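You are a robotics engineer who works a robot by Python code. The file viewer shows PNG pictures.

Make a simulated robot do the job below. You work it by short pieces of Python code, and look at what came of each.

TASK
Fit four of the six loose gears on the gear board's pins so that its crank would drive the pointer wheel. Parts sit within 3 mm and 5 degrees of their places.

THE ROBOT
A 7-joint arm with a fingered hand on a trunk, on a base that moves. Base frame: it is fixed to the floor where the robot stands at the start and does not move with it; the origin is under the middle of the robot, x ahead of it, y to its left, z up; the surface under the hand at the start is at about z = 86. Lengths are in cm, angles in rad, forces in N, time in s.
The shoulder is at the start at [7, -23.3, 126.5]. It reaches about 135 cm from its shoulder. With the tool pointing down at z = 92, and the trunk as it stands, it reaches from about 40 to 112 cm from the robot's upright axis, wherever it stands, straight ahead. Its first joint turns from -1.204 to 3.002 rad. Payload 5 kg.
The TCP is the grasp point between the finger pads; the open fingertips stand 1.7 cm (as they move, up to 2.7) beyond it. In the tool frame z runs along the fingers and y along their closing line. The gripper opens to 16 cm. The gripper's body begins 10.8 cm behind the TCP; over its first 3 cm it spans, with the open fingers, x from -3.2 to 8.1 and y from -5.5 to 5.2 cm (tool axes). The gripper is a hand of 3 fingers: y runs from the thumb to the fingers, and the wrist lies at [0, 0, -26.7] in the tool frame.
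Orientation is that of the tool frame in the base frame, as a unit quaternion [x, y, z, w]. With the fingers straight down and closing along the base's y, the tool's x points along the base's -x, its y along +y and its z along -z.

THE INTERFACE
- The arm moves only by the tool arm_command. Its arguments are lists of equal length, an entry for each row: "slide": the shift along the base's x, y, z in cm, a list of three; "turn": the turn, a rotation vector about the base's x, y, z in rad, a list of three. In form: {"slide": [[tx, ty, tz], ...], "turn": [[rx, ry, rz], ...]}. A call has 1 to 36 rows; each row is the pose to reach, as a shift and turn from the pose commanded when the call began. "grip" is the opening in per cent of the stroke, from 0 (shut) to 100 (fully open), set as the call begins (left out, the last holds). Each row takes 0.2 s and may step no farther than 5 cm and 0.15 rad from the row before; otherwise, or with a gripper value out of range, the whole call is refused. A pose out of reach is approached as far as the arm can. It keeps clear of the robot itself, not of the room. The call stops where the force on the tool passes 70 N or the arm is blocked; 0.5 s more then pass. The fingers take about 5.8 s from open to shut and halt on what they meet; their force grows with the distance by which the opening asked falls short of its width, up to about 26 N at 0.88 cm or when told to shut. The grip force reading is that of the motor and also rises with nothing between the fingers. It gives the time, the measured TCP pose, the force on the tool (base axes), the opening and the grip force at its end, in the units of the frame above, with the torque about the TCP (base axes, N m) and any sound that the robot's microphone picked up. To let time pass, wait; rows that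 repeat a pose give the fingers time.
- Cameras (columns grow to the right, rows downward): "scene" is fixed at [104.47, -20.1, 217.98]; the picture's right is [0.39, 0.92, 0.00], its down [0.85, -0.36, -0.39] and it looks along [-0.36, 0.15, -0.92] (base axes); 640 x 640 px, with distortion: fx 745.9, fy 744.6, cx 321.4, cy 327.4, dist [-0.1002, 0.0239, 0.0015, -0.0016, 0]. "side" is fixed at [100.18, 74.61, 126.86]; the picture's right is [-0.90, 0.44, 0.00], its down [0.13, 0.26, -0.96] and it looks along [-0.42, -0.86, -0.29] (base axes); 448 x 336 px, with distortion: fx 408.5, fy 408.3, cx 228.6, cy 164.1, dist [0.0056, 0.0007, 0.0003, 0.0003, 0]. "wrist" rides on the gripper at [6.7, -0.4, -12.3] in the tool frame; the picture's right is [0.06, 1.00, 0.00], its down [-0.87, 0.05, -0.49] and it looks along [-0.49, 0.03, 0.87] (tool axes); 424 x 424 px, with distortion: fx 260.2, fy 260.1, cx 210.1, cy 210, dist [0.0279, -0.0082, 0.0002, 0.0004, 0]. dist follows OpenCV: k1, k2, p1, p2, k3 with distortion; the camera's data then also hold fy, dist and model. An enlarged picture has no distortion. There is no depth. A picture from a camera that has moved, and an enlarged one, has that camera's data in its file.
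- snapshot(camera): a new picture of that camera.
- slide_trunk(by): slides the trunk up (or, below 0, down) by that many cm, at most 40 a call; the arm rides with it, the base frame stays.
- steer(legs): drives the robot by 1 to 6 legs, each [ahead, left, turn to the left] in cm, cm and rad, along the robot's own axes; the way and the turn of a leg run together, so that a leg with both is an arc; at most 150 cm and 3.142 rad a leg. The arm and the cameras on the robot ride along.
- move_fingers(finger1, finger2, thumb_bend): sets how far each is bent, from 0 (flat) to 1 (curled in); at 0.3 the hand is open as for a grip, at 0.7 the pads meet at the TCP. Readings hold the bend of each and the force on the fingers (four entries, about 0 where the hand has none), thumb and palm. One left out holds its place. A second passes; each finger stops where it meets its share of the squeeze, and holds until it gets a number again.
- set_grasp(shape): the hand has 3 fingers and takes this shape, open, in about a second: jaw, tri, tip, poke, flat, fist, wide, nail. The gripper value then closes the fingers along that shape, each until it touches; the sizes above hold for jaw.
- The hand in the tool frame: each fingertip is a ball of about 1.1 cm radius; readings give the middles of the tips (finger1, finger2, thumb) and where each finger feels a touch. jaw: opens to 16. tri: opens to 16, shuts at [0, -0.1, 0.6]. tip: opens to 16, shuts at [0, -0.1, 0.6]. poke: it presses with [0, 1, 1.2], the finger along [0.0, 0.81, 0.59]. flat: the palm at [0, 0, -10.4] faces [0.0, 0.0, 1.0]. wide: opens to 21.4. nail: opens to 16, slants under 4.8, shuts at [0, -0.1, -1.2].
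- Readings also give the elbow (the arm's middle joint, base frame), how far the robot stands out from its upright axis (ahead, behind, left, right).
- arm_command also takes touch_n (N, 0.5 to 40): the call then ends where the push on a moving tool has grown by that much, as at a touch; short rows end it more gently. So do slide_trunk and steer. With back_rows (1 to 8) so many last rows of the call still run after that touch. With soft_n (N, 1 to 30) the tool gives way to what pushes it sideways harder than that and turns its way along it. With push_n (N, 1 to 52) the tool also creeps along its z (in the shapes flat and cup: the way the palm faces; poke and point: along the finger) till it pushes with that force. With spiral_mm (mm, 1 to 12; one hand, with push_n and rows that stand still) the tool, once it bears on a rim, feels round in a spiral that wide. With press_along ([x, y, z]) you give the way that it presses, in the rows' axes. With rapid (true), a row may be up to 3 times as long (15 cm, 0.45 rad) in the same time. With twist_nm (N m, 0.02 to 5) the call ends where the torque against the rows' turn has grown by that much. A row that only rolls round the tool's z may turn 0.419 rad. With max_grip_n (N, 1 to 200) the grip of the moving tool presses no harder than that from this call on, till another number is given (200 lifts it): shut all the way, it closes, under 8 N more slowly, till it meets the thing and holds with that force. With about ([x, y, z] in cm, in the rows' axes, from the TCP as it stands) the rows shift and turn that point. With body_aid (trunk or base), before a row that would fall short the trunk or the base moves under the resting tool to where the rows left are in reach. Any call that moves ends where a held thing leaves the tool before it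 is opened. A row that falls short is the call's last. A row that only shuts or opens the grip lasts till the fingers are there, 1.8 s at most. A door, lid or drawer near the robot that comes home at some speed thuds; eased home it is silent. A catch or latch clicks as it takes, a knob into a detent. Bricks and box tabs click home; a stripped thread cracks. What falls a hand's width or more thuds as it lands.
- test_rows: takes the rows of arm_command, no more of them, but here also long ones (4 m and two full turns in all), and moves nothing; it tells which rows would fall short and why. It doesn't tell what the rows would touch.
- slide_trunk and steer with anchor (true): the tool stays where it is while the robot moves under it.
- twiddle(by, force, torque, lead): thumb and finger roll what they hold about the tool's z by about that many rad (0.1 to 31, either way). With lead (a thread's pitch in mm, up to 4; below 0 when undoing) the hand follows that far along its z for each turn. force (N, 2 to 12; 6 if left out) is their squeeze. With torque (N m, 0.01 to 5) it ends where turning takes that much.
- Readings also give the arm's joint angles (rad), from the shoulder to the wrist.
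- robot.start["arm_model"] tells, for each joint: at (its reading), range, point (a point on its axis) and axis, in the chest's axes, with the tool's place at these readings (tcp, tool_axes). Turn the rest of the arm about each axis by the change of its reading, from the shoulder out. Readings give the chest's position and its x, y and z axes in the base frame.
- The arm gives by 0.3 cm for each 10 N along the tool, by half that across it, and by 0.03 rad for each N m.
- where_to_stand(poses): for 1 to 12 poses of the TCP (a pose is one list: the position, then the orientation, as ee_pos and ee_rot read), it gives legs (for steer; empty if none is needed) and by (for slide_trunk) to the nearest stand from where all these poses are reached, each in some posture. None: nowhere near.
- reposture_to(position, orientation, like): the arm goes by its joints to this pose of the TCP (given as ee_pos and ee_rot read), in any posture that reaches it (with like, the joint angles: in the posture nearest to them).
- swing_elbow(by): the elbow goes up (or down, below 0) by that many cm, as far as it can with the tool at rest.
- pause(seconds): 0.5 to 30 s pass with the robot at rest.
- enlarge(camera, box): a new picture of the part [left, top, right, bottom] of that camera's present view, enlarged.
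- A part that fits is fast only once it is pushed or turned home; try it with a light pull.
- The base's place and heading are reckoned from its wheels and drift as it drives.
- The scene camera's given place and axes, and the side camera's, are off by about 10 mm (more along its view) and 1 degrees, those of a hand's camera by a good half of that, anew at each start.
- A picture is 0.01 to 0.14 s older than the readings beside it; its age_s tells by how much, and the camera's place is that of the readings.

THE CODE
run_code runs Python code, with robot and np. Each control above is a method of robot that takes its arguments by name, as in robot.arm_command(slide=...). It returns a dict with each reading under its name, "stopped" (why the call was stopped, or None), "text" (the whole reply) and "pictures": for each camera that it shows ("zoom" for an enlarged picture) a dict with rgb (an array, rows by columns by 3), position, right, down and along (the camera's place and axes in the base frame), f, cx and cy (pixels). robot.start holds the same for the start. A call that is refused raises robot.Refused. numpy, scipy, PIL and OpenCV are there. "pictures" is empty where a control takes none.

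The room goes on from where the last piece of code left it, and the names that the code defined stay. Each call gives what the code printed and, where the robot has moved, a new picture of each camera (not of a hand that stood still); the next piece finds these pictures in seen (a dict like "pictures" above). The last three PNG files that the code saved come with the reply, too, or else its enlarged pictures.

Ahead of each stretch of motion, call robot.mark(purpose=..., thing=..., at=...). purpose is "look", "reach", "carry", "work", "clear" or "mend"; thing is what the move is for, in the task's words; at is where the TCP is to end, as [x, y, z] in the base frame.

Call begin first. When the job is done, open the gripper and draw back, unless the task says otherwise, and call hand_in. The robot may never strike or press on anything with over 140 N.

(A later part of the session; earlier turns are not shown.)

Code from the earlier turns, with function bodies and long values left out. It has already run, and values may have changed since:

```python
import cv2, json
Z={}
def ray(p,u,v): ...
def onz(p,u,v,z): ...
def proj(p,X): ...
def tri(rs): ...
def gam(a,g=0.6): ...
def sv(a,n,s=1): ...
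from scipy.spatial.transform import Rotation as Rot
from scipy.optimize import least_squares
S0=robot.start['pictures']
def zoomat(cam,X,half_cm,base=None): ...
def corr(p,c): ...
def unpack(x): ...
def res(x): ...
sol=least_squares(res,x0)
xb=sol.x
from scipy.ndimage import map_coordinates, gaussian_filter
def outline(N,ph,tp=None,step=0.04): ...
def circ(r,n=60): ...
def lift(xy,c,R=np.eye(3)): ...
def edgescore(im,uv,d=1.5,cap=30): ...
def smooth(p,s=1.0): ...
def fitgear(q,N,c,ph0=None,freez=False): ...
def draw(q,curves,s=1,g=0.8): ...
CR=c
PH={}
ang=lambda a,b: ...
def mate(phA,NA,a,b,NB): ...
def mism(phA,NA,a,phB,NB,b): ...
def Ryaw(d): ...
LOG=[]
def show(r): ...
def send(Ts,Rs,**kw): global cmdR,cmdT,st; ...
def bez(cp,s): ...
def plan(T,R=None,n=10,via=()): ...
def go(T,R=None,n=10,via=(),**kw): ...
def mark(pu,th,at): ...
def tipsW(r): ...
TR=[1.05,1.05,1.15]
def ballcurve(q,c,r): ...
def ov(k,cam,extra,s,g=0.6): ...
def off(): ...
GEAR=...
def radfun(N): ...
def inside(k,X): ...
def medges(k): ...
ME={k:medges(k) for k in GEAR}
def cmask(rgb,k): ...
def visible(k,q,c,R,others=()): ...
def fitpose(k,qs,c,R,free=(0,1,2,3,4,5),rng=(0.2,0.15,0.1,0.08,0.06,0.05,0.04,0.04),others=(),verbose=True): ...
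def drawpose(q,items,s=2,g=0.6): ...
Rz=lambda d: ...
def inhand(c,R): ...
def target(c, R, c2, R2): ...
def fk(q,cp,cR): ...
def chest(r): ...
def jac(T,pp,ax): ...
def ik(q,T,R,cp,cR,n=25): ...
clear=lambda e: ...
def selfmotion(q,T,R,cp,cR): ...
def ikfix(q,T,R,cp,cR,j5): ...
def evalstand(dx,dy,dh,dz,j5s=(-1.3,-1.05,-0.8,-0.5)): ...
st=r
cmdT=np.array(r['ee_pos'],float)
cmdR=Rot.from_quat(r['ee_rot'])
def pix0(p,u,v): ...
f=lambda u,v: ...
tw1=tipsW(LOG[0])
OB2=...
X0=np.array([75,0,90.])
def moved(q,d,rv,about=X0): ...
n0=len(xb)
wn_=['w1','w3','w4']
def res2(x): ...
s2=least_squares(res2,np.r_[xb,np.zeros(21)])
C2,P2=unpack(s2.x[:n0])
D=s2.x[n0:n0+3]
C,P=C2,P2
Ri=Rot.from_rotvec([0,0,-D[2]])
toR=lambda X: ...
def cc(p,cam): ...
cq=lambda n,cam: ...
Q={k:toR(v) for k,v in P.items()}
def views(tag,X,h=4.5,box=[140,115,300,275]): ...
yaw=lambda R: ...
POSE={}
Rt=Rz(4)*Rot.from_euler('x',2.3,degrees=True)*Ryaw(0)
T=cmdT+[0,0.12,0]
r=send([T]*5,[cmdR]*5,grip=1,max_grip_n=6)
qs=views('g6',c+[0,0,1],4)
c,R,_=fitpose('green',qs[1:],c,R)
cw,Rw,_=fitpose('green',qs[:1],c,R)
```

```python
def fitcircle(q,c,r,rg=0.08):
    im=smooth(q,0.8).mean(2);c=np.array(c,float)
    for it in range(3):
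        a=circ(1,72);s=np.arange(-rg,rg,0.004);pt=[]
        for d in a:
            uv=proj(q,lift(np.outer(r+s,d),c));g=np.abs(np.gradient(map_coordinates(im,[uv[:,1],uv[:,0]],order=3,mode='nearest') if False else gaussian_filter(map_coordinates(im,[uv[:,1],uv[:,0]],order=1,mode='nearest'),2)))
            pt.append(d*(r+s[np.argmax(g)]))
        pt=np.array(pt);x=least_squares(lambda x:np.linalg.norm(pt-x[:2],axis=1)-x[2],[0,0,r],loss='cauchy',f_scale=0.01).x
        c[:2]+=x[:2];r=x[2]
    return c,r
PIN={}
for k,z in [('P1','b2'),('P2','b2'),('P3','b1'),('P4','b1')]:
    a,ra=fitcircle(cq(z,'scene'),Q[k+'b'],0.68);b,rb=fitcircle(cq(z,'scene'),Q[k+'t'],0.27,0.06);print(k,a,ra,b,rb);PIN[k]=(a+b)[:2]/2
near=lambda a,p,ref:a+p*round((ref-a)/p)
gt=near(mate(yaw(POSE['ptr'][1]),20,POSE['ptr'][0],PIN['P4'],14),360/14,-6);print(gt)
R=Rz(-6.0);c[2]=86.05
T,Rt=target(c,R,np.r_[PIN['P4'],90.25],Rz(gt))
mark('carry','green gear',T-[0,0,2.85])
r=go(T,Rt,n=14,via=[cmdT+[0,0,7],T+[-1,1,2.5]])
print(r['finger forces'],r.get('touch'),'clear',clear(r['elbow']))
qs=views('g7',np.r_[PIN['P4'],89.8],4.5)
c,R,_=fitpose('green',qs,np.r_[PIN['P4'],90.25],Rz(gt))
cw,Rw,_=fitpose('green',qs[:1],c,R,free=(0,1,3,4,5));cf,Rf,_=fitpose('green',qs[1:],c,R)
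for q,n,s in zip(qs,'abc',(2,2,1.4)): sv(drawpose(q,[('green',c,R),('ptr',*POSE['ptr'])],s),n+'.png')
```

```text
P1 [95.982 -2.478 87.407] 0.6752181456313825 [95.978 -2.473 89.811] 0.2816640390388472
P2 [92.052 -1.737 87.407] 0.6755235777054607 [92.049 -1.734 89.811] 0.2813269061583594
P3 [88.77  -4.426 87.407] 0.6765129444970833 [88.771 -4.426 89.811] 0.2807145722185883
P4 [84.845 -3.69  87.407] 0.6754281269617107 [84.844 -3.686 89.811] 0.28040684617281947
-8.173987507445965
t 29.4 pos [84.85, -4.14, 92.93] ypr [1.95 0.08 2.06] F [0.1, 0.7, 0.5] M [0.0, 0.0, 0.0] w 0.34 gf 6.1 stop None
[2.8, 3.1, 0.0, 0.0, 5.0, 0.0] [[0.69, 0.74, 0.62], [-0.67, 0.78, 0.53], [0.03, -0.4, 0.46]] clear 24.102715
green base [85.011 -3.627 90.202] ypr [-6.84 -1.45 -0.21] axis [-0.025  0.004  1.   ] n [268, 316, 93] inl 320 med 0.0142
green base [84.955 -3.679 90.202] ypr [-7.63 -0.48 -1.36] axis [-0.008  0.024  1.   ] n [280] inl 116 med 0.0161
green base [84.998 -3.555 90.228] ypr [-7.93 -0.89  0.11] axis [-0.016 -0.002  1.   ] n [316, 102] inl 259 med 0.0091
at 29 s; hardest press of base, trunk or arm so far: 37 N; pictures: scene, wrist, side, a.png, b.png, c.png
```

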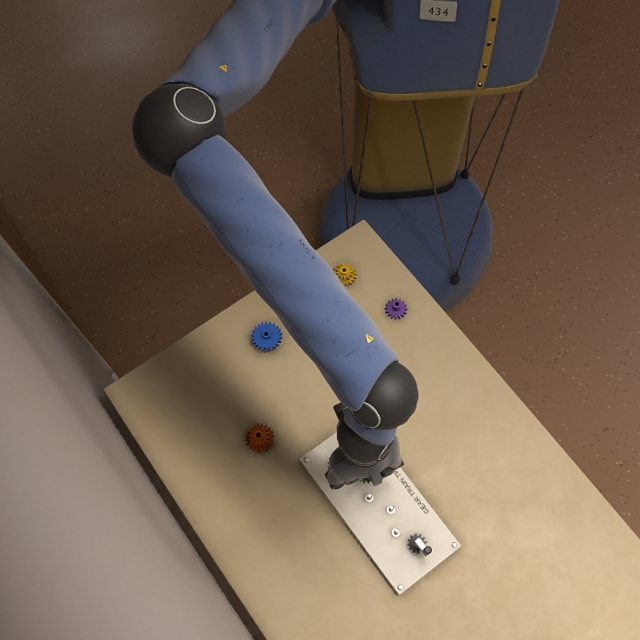

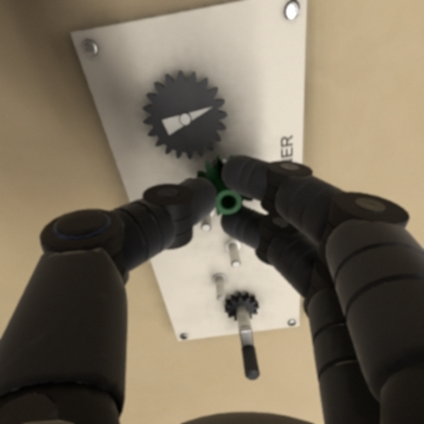

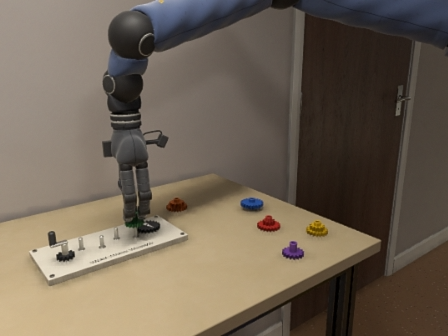

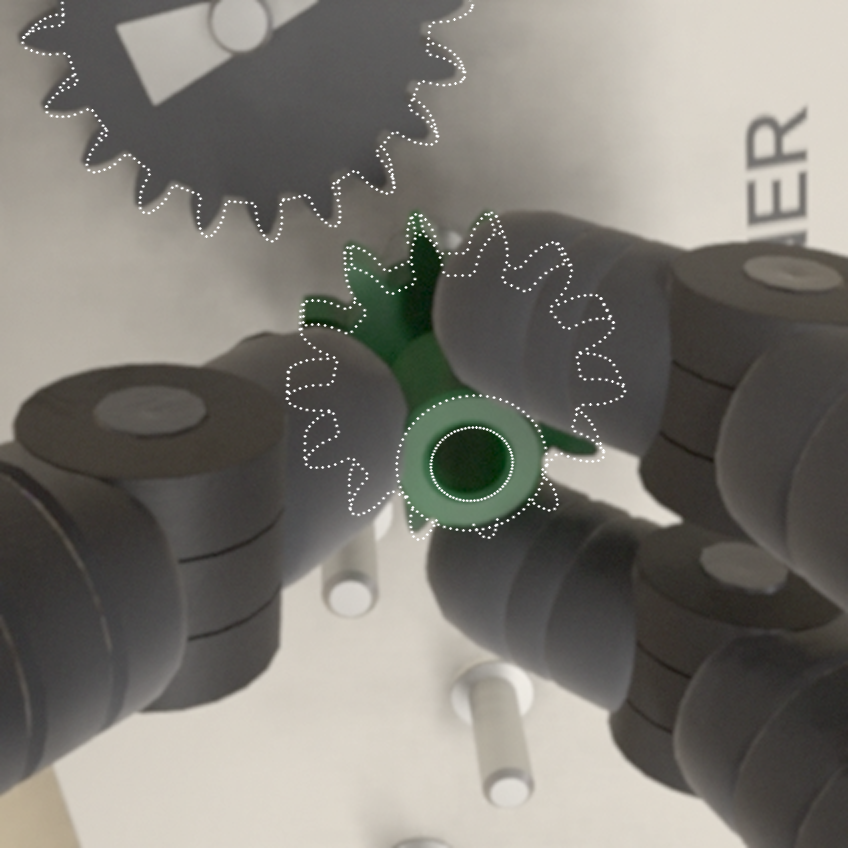

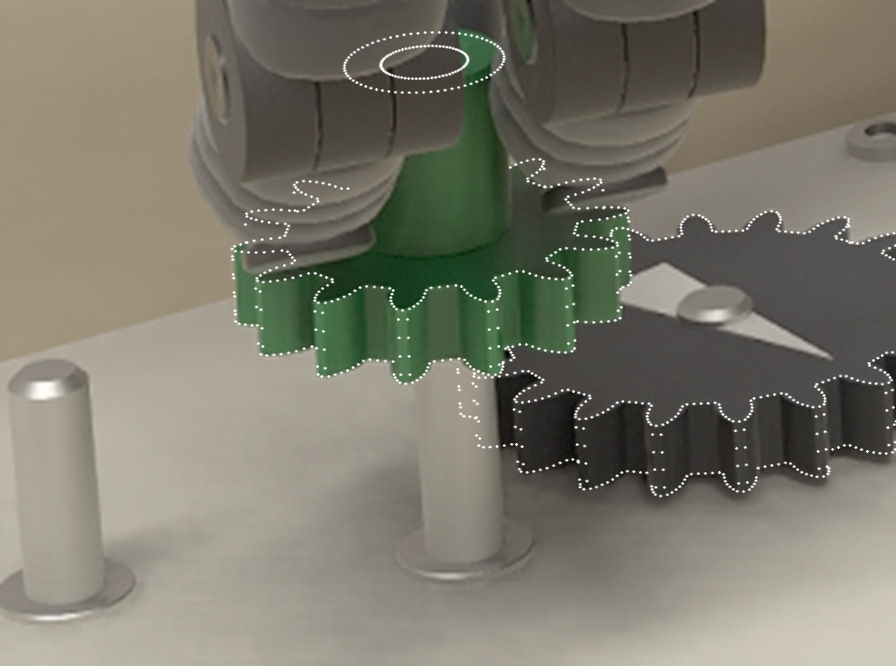

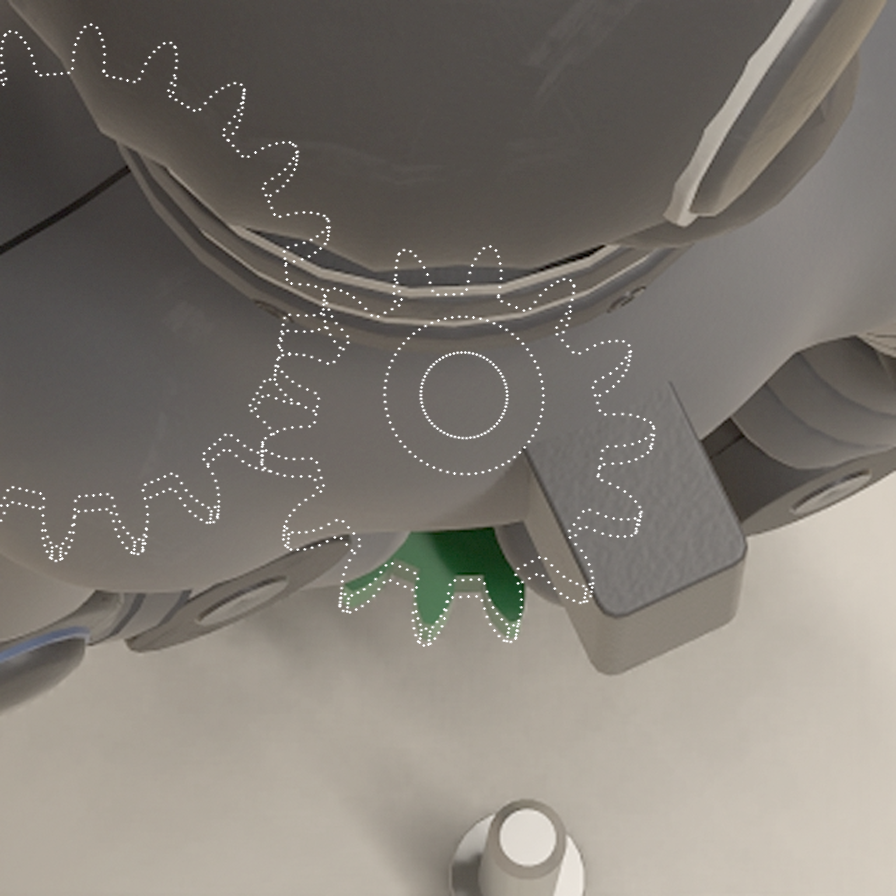

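```python
def regwrist(tag,qw,ref='ptr'):
    Wf=dict(S0['wrist']);Wf.update({a:qw[a] for a in('position','right','down','along')})
    c0,R0=POSE[ref];Z[tag+'r']=zoomat('wrist',c0+[0,0,.8],3.6,Wf)
    c1,R1,_=fitpose(ref,[cq(tag+'r','wrist')],c0,R0,free=(0,1,5))
    print('wrist shift',c0-c1,round(yaw(R0)-yaw(R1),2))
    return moved(qw,c0-c1,[0,0,0])
qs[0]=regwrist('g7',qs[0])
c,R,_=fitpose('green',qs,cf,Rf,rng=(.1,.08,.06,.05,.04,.04))
fitpose('green',qs[:2],cf,Rf,rng=(.1,.08,.06,.05,.04,.04));fitpose('green',qs[:1],cf,Rf,free=(0,1,3,4,5),rng=(.1,.08,.06,.05,.04,.04))
print(cmdT,st['ee_pos'])
```

```text
ptr base [81.538 -6.468 87.447] ypr [ 9.88  0.   -0.  ] axis [0. 0. 1.] n [570] inl 210 med 0.0143
wrist shift [0.034 0.084 0.   ] -0.04
green base [85.001 -3.576 90.213] ypr [-7.55 -1.26  0.27] axis [-0.022 -0.005  1.   ] n [280, 317, 101] inl 357 med 0.0115
green base [85.    -3.584 90.209] ypr [-7.67 -1.09  0.31] axis [-0.019 -0.005  1.   ] n [280, 316] inl 328 med 0.0107
green base [84.983 -3.596 90.228] ypr [-7.62 -0.55 -1.29] axis [-0.01   0.023  1.   ] n [278] inl 115 med 0.0165
[84.972 -3.987 92.96 ] [84.85, -4.14, 92.93]
at 29 s; hardest press of base, trunk or arm so far: 37 N; pictures: 091_zoom.png
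```

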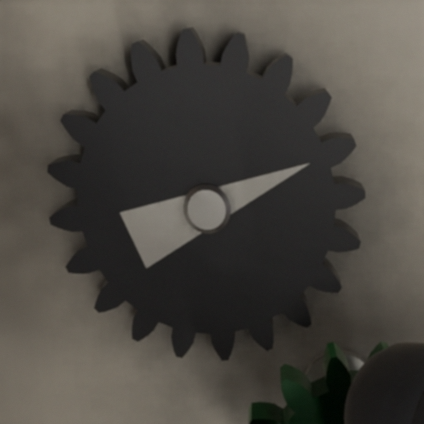

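```python
c=np.array([85.0,-3.57,90.22]);R=Rot.from_euler('zyx',[-7.8,-0.9,0.1],degrees=True)
def insert(k,c,R,pin,ph,zend=87.45,tn=3,step=0.25):
    T,Rt=target(c,R,np.r_[pin,c[2]-0.1],Rz(ph))
    zs=[c[2]-0.1,c[2]-0.22,c[2]-0.36,c[2]-0.52,c[2]-0.7]
    n=int(np.ceil((zs[-1]-zend-0.1)/step));zs+=list(np.linspace(zs[-1],zend+0.1,n+1)[1:])+[zend]
    return send([T+[0,0,z-zs[0]] for z in zs],[Rt]*len(zs),touch_n=tn)
z0=st['ee_pos'][2]
r=insert('green',c,R,PIN['P4'],gt)
print(r['finger forces'],r.get('touch'))
def look(tag,k,c,R,oth,ref='ptr',h=4.5,box=[140,115,300,275]):
    qs=views(tag,c+[0,0,0.8],h,box);o=[(j,*POSE[j]) for j in oth]
    if ref: qs[0]=regwrist(tag,qs[0],ref)
    c,R,_=fitpose(k,qs,c,R,others=o);cf,Rf,_=fitpose(k,qs[1:],c,R,others=o,rng=(.1,.08,.06,.05,.04,.04))
    for q,n,s in zip(qs,'abc',(1.7,1.7,1)): sv(drawpose(q,[(k,c,R)]+o,s),n+'.png')
    return c,R,cf,Rf,qs
c,R,cf,Rf,qs=look('g8','green',np.r_[PIN['P4'],c[2]+r['ee_pos'][2]-z0],Rz(gt),['ptr'])
```

```text
t 32.4 pos [84.9, -4.28, 90.32] ypr [1.5  0.89 1.96] F [-1.7, 0.2, 0.5] M [-0.04, 0.02, 0.01] w 0.33 gf 5.6 stop None
[4.1, 2.9, 0.0, 0.1, 4.9, 0.0] [[0.68, 0.7, 0.56], [-0.72, 0.78, 0.65], [0.0, -0.26, 0.48]]
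ptr base [81.521 -6.397 87.447] ypr [ 9.67  0.   -0.  ] axis [0. 0. 1.] n [571] inl 274 med 0.0128
wrist shift [0.051 0.014 0.   ] 0.16
green base [84.866 -3.715 87.541] ypr [-7.84  1.14 -2.08] axis [0.02  0.036 0.999] n [248, 298, 72] inl 289 med 0.0135
green base [84.864 -3.68  87.502] ypr [-8.14  0.81 -0.1 ] axis [0.014 0.002 1.   ] n [306, 76] inl 237 med 0.0091
at 32 s; hardest press of base, trunk or arm so far: 37 N; pictures: scene, wrist, side, a.png, b.png, c.png
```

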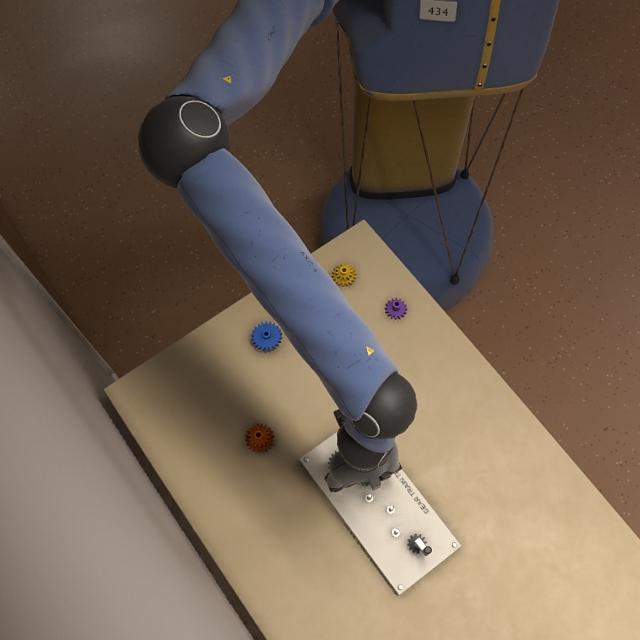

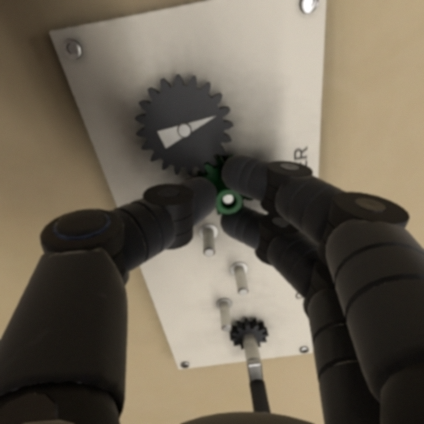

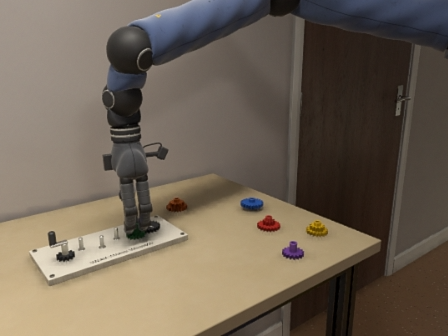

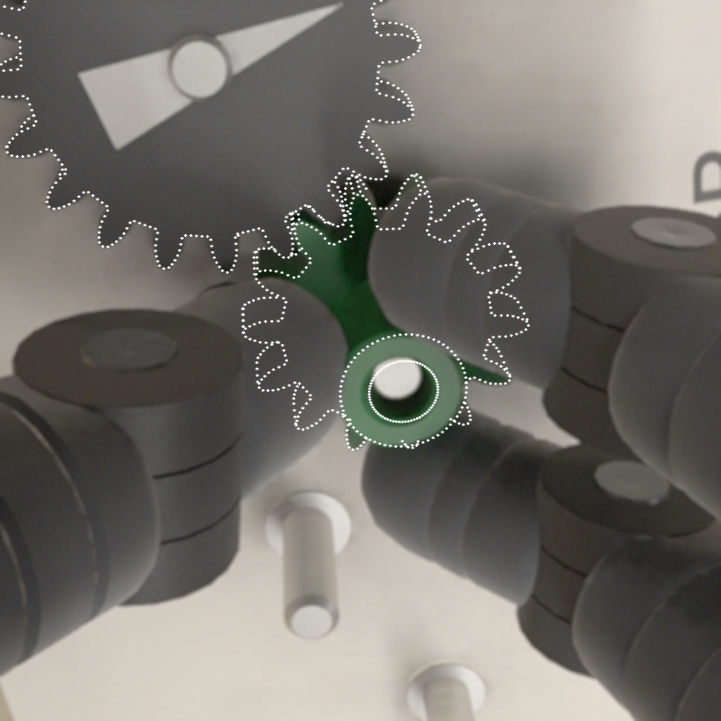

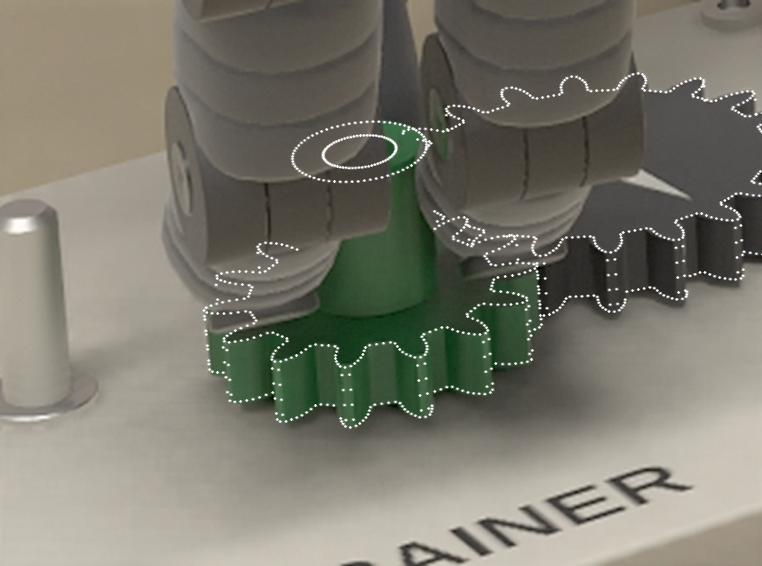

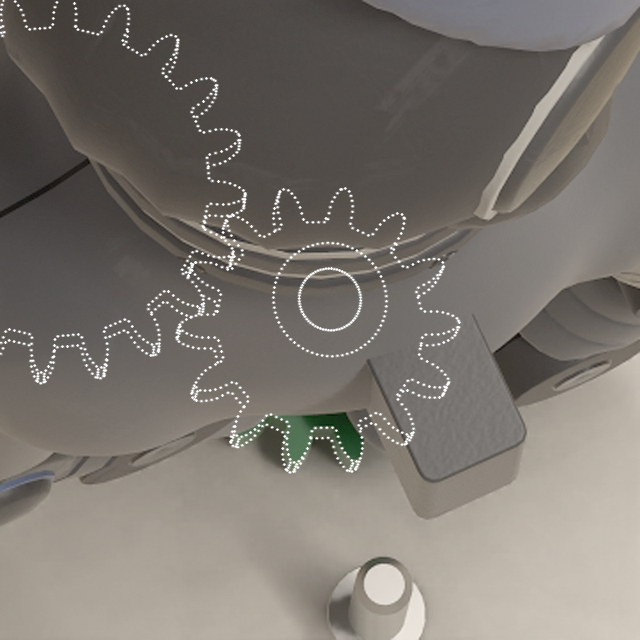

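```python
mark('work','green gear',cmdT+[-0.05,0,-0.5])
r=send([cmdT+[-0.06,0,-d] for d in (0.12,0.24,0.34,0.43,0.5)],[cmdR]*5,touch_n=9)
print(r['text'])
c,R,cf,Rf,qs=look('g9','green',np.r_[PIN['P4'],87.42],Rz(gt),['ptr'],h=3.5)
```

```text
t 33.7 pos [84.8, -4.2, 90.01] ypr [1.5  0.66 1.84] F [-1.3, -1.0, 7.9] M [0.01, 0.04, -0.03] w 0.35 gf 6.0 stop None
time_s: 33.7
ee_pos: [84.8, -4.2, 90.01]
ee_rot: [-0.013, 1.0, 0.016, -0.006]
ft_force: [-1.3, -1.0, 7.9]
torque: [0.01, 0.04, -0.03]
gripper_width: 0.35
gripper_force: 6.0
shape: jaw
bend: [0.7, 0.7, 0.69]
finger forces: [4.1, 4.2, 0.0, 0.0, 9.2, 0.0]
fingertips: [[1.52, 1.0, 0.54], [-1.51, 1.18, 0.54], [-0.05, -1.27, 0.42]]
touch: [[0.7, 0.63, 0.63], [-0.69, 0.84, 0.57], [-0.02, -0.74, 0.9]]
joint angles: [1.878, 0.49, -2.185, 1.333, -1.171, 0.398, 0.504]
elbow: [44.61, -13.42, 139.83]
joints allow a turn about the tool's z of: [2.618, -3.665]
trunk travel left (down, up): [-65.6, 28.4]
robot x, y, heading: [4.64, 48.35, -0.303]
stands out: [98.8, 28.0, 28.0, 57.8]
chest position: [5.36, 47.93, 126.53]
chest axes: [[0.9541, -0.2995, -0.0048], [0.2995, 0.9541, 0.0036], [0.0035, -0.0049, 1.0]]
hardest press of base, trunk or arm so far: 37 N
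stops so far: 1
ptr base [81.515 -6.58  87.447] ypr [ 9.85  0.   -0.  ] axis [0. 0. 1.] n [571] inl 299 med 0.0097
wrist shift [0.057 0.196 0.   ] -0.02
green base [84.841 -3.688 87.452] ypr [-7.79  0.5  -1.33] axis [0.009 0.023 1.   ] n [243, 296, 73] inl 294 med 0.0129
green base [84.842 -3.654 87.429] ypr [-8.06  0.45  0.17] axis [ 0.008 -0.003  1.   ] n [302, 75] inl 221 med 0.01
at 34 s; hardest press of base, trunk or arm so far: 37 N; pictures: scene, wrist, side, a.png, b.png, c.png
```

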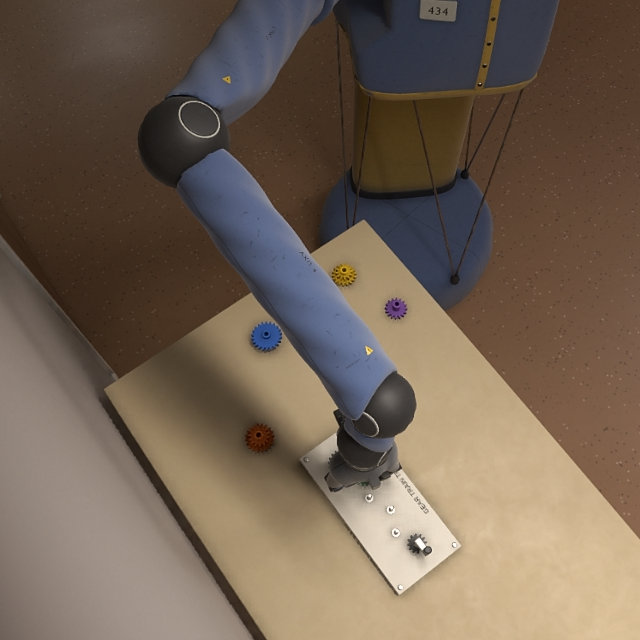

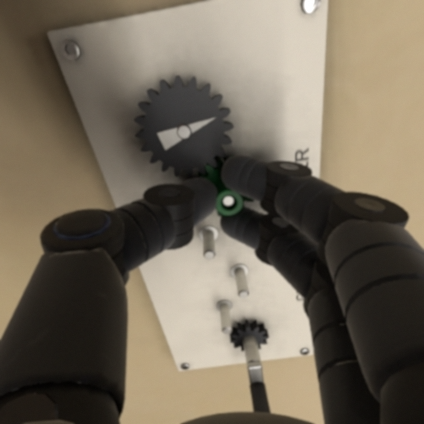

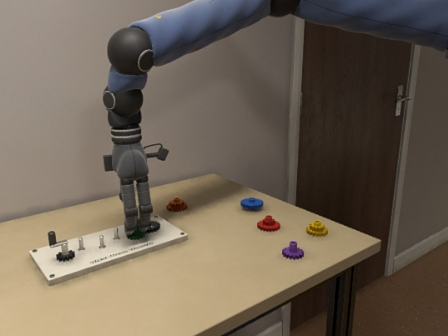

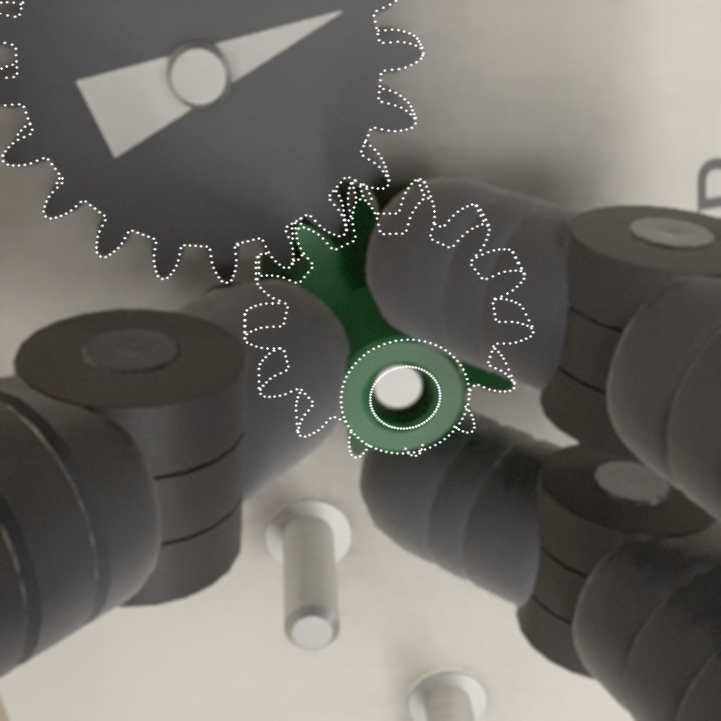

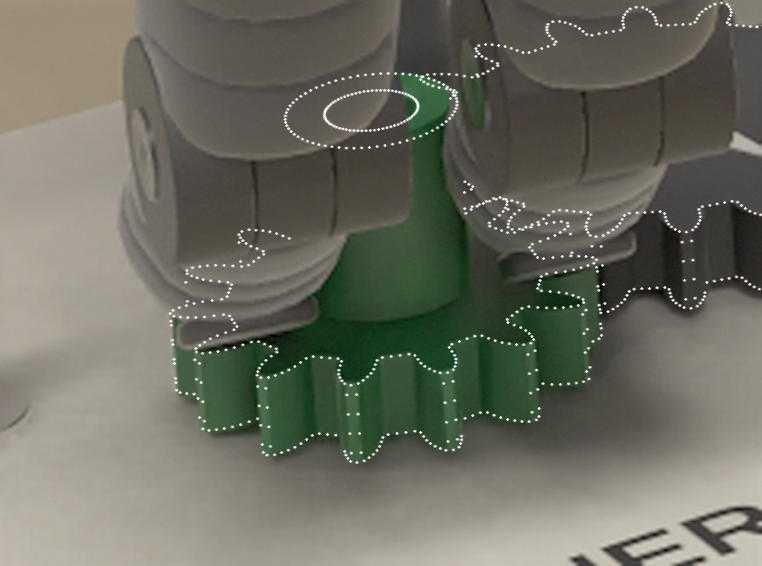

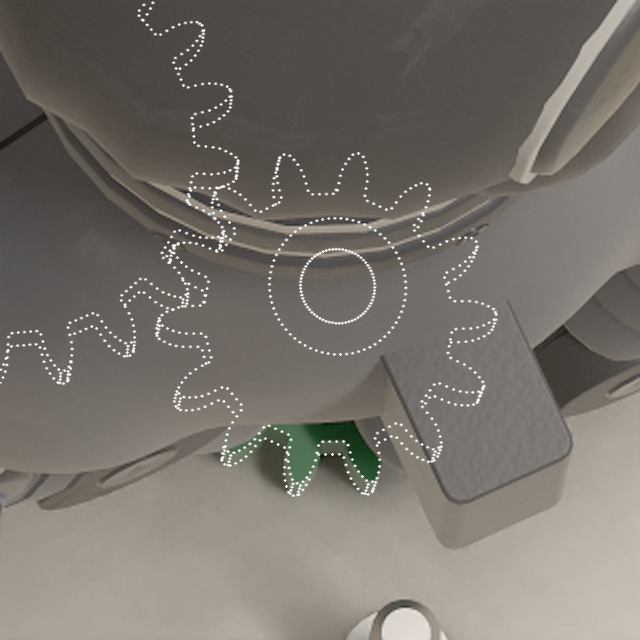

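```python
POSE['green']=(np.r_[PIN['P4'],87.42],Rz(-8.06))
def Rhand(yw,roll=1.0): return Rz(yw)*Rot.from_euler('x',roll,degrees=True)*Ryaw(0)
def leave_and_reach(prev,k,Rt,yoff,zg,grip,n=22,zh=91.6):
    global cmdT
    cg=POSE[k][0];Tg=np.r_[cg[:2],zg-0.6]-Rt.apply([0,yoff,0.6]);Th=np.r_[Tg[:2],zh]
    T0_=cmdT.copy();cmdT=T0_+[0,0,0.3]
    Ts,Rs=plan(Th,Rt,n,via=[cmdT+[0,0,7],cmdT+[0,0,9],Th+[0,0,7]]);cmdT=T0_
    Ts=[T0_+[0,0,0.15],T0_+[0,0,0.3]]+Ts;Rs=[cmdR]*2+Rs
    t=robot.test_rows(slide=[(t-cmdT).tolist() for t in Ts],turn=[(R*cmdR.inv()).as_rotvec().tolist() for R in Rs])['text'];print(t)
    q=np.array(st['joint angles']);cl=[]
    for T_,R_ in zip(Ts,Rs):
        q2,pp=ikfix(q,T_,R_,*chest(st),-1.4)
        if q2 is not None:q=q2;cl.append(clear(pp[3])-2)
    print('min elbow clearance',min(cl),'max step',np.linalg.norm(np.diff(Ts,axis=0),axis=1).max());print((np.array(Ts[:9])-T0_).round(1).tolist())
    assert t.startswith('every row') and min(cl)>6
    mark('reach',k+' gear',Tg)
    r=send(Ts,Rs,grip=grip);print('clear',clear(r['elbow']),r['joint angles'])
    return Tg
Rt=Rhand(28.85)
Tg=leave_and_reach('green','yellow',Rt,0.26,88.62,24)
qs=views('y1',POSE['yellow'][0]+[0,0,1],4.5,box=[130,95,310,275])
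cw,Rw,_=fitpose('yellow',qs[:1],*POSE['yellow'],free=(0,1,5))
print(cmdT,Tg,inhand(cw+[0,0,2],Rw)[0])
sv(drawpose(qs[0],[('yellow',cw,Rw)],2),'a.png');sv(drawpose(qs[1],[('yellow',*POSE['yellow'])],1.5),'b.png')
def placed(tag,k,oth,free=(0,1,2,3,4,5)):
    c,R=POSE[k];o=[(j,*POSE[j]) for j in oth];qq=[]
    for s,cam in (('s','side'),('c','scene')):
        Z[tag+s]=zoomat(cam,c+[0,0,1],4.5,cc(S0[cam],cam));qq.append(cq(tag+s,cam))
    POSE[k]=fitpose(k,qq,c,R,others=o,free=free)[:2]
    return np.hstack([drawpose(qq[1],[(k,*POSE[k])]+o,1),cv2.resize(drawpose(qq[0],[(k,*POSE[k])]+o,2),(861,640))])
sv(placed('gp','green',['ptr']),'c.png')
```

```text
every row is in reach
fingertips at the last pose, as now bent (base frame): [[44.8, 8.0, 91.1], [47.4, 9.6, 91.1], [47.3, 6.8, 91.3]]
min elbow clearance 11.493096100066856 max step 3.121586847132371
[[0.0, 0.0, 0.2], [0.0, 0.0, 0.3], [-0.0, 0.0, 0.6], [-0.0, 0.0, 1.4], [-0.1, 0.0, 2.6], [-0.6, 0.2, 4.2], [-2.0, 0.6, 5.6], [-4.0, 1.3, 6.5], [-6.5, 2.0, 7.1]]
t 38.9 pos [46.6, 7.8, 91.6] ypr [28.96 -0.18  1.14] F [-0.8, -0.6, 0.5] M [-0.03, 0.0, -0.03] w 3.83 gf 0.1 stop None
clear 16.069124999999996 [2.084, 0.878, -2.194, 2.405, -1.187, 0.07, 0.628]
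yellow base [46.537  8.476 86.015] ypr [13.83  0.   -0.  ] axis [0. 0. 1.] n [604] inl 271 med 0.0147
[46.667  7.988 91.6  ] [46.667  7.988 88.615] [-0.262  0.551  3.597]
green base [84.874 -3.674 87.423] ypr [-9.12  0.23 -0.19] axis [0.004 0.003 1.   ] n [366, 271] inl 254 med 0.0162
at 39 s; hardest press of base, trunk or arm so far: 37 N; pictures: scene, wrist, side, a.png, b.png, c.png
```

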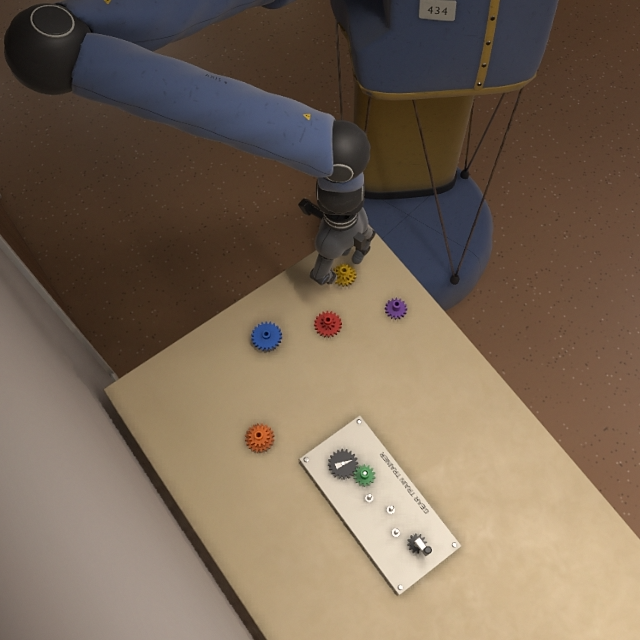

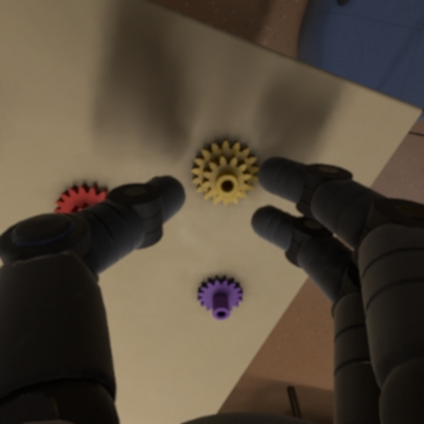

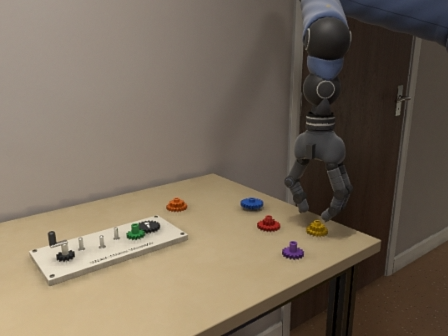

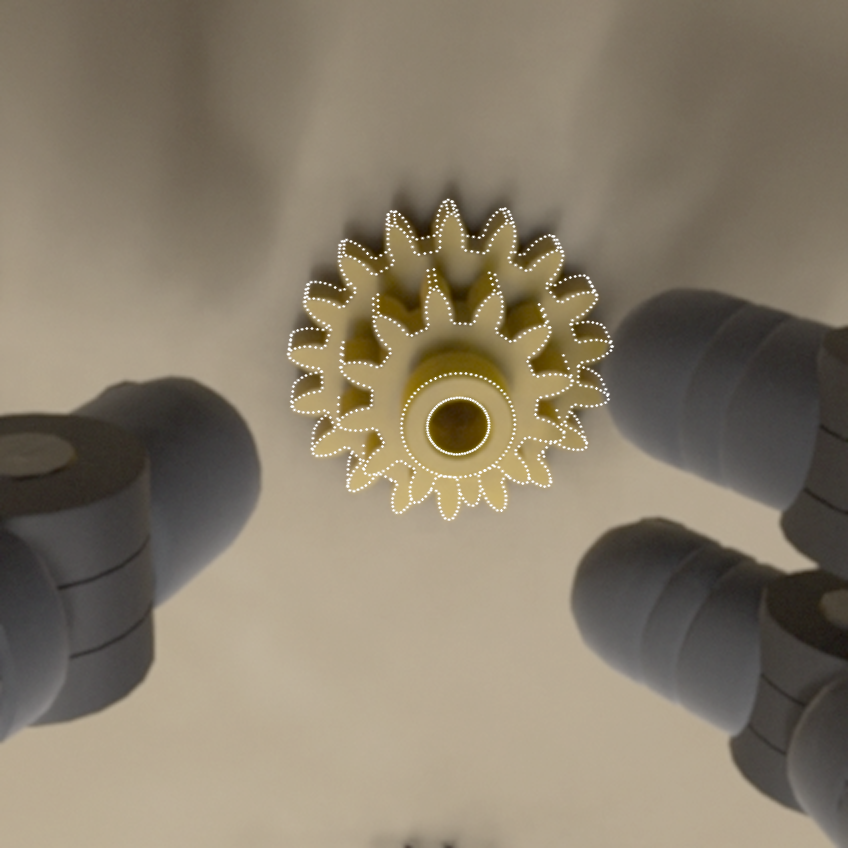

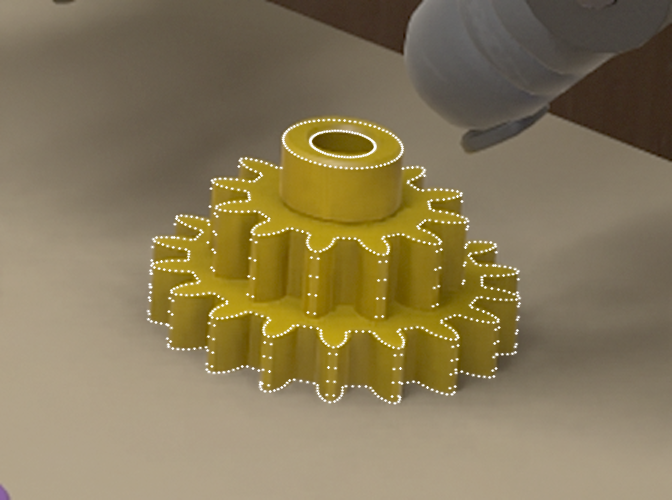

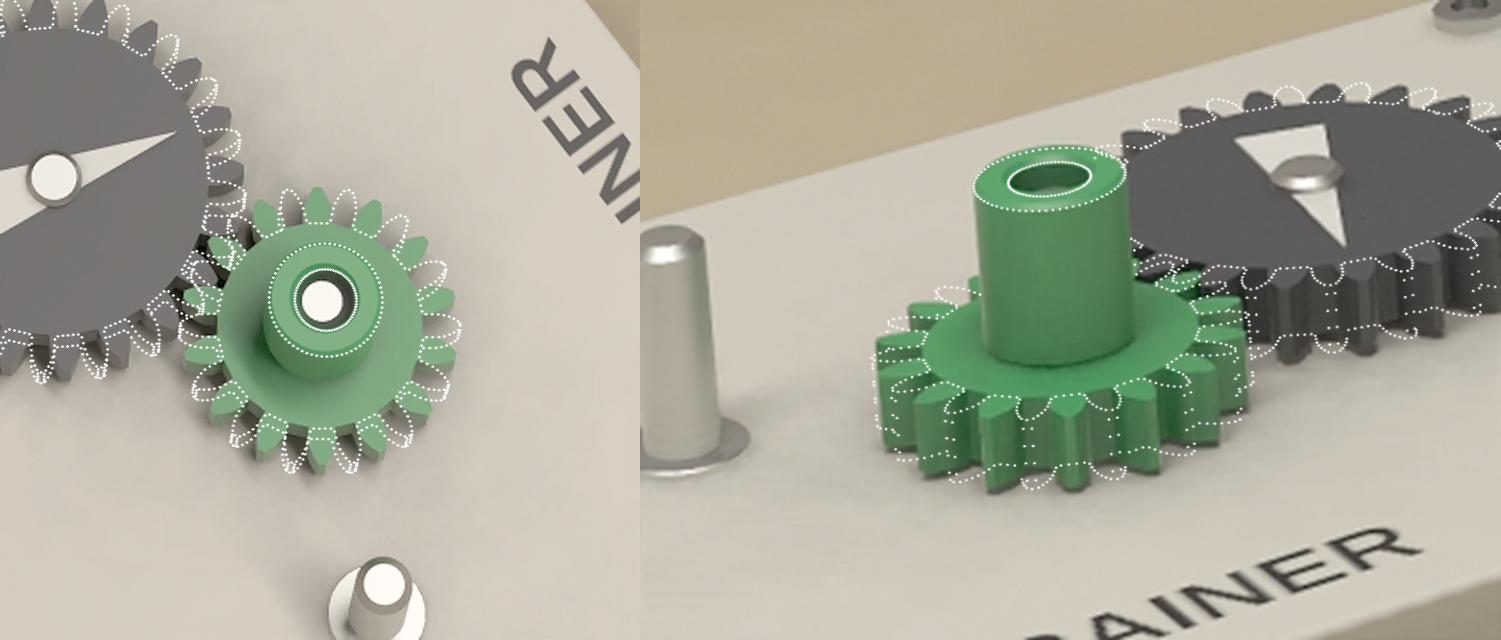

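```python
def refit(k,qq,oth=(),free=(0,1,2,5)):
    c,R=POSE[k];N=GEAR[k][0][0];per={'yellow':60,'red':36}.get(k,360/N);o=[(j,*POSE[j]) for j in oth]
    b=max((fitpose(k,qq[-1:],c,Rz(yaw(R)+a),free=(5,),rng=(.12,.06,.04),verbose=False,others=o) for a in np.arange(-per/2,per/2,360/N/5)),key=lambda t:t[2])
    return fitpose(k,qq,b[0],b[1],free=free,rng=(.1,.06,.05,.04,.04),others=o)[:2]
qq=[cq('gps','side'),cq('gpc','scene')]
PTR0=POSE['ptr']
POSE['green']=refit('green',qq,free=range(6));POSE['ptr']=refit('ptr',qq,['green'])
a0=ang(PTR0[0],onz(cq('b1','scene'),272,140,88.27));a1=ang(PTR0[0],onz(cq('gpc','scene'),176,131,88.27));print('pointer',a0,a1,a1-a0)
print('yellow mesh now',mate(yaw(POSE['green'][1]),14,PIN['P4'],PIN['P3'],18))
print('red',mate(yaw(POSE['crank'][1]),12,POSE['crank'][0],PIN['P1'],20))
tw=tipsW(st)
Z['y1f']=zoomat('side',tw.mean(0)-[0,0,1],6,cc(S0['side'],'side'));q=cq('y1f','side')
sv(draw(q,[ballcurve(q,c_,r_) for c_,r_ in zip(tw,TR)],3,0.6),'a.png');print(st['fingertips'],q['f']/((tw-q['position'])@q['along']),proj(q,tw)*3)
```

```text
green base [84.874 -3.679 87.414] ypr [-22.     0.21  -0.07] axis [0.004 0.001 1.   ] n [512, 522] inl 557 med 0.0113
ptr base [81.569 -6.385 87.443] ypr [-0.51  0.   -0.  ] axis [0. 0. 1.] n [347, 370] inl 389 med 0.0101
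pointer 118.21139788128461 89.89480088419549 -28.31659699708912
yellow mesh now 8.181272467776608
red 9.260554448822973
[[1.49, 3.05, 0.7], [-1.47, 3.06, 0.67], [-0.04, -3.21, 0.49]] [36.452 37.392 35.506] [[957.606 404.451]
 [823.554 505.04 ]
 [261.375 289.192]]
at 39 s; hardest press of base, trunk or arm so far: 37 N; pictures: a.png
```

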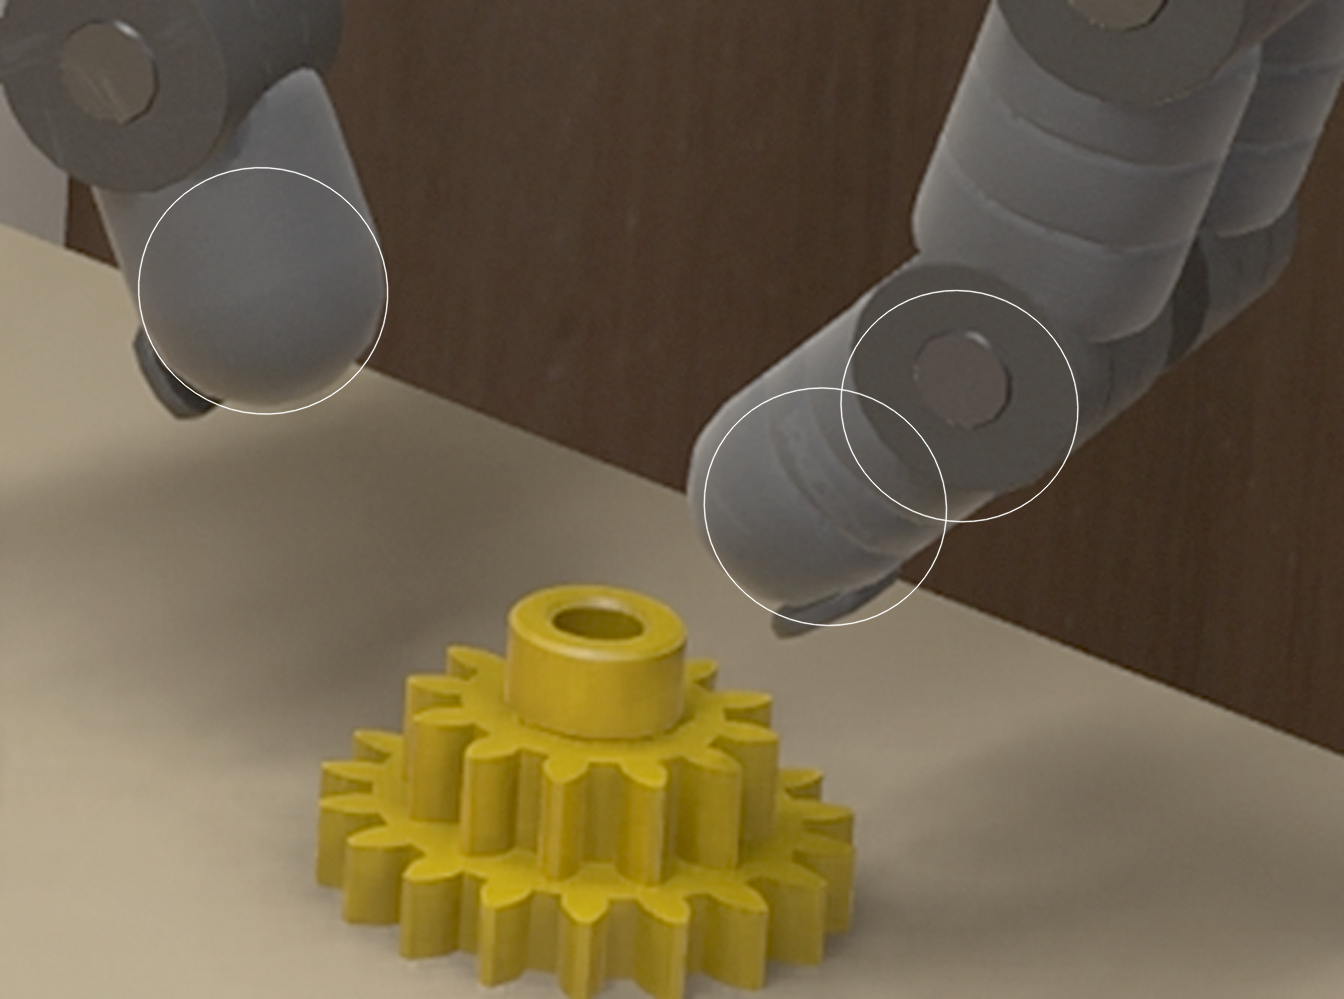

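```python
Rt=Rhand(-1.15);T=Tg+[0.05,0.36,0];T[:2]+=(Rhand(28.85).apply([0,.26,.6])-Rt.apply([0,.26,.6]))[:2];T[2]=88.62
mark('reach','yellow gear',T)
Ts,Rs=plan(np.r_[T[:2],90.0],Rt,7)
for t,z in zip(Ts,[91.55,91.42,91.2,90.95,90.65,90.3,89.9]):t[2]=z
Ts+=[np.r_[T[:2],z] for z in(89.45,89.0,88.72,88.62)];Rs+=[Rt]*4
r=send(Ts,Rs,grip=22,touch_n=3)
def pre(tag,k,h=5.5):
    global tw
    qs=views(tag,POSE[k][0]+[0,0,1.5],h,box=[120,95,320,295])
    cw,Rw,_=fitpose(k,qs[:1],*POSE[k],free=(0,1,5),rng=(.35,.3,.2,.15,.1,.08,.05,.04));c2,_,_=fitpose(k,qs[:1],cw,Rw,free=(0,1,2,5),rng=(.08,.05,.04,.04))
    print('cmd',cmdT,'in hand',inhand(cw+[0,0,2],Rw)[0],inhand(c2+[0,0,2],Rw)[0],st['fingertips'])
    sv(drawpose(qs[0],[(k,cw,Rw)],2),'a.png');tw=tipsW(st)+POSE[k][0]-cw
    sv(draw(qs[1],[ballcurve(qs[1],c_,r_) for c_,r_ in zip(tw,TR)],2.5,0.6),'b.png')
    return cw,Rw
cw,Rw=pre('y2','yellow')
```

```text
t 41.5 pos [46.45, 8.19, 88.86] ypr [-1.26  0.12  0.8 ] F [-0.1, -1.1, 0.1] M [0.0, 0.02, 0.0] w 3.4 gf 0.1 stop None
yellow base [46.523  8.499 86.015] ypr [13.85  0.   -0.  ] axis [0. 0. 1.] n [604] inl 286 med 0.015
yellow base [46.515  8.498 86.032] ypr [13.85  0.   -0.  ] axis [0. 0. 1.] n [601] inl 267 med 0.0158
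cmd [46.581  8.314 88.62 ] in hand [-0.068  0.298  0.849] [-0.06   0.298  0.832] [[1.56, 2.77, 0.64], [-1.53, 2.82, 0.59], [-0.08, -2.87, 0.48]]
at 42 s; hardest press of base, trunk or arm so far: 37 N; pictures: scene, wrist, side, a.png, b.png
```

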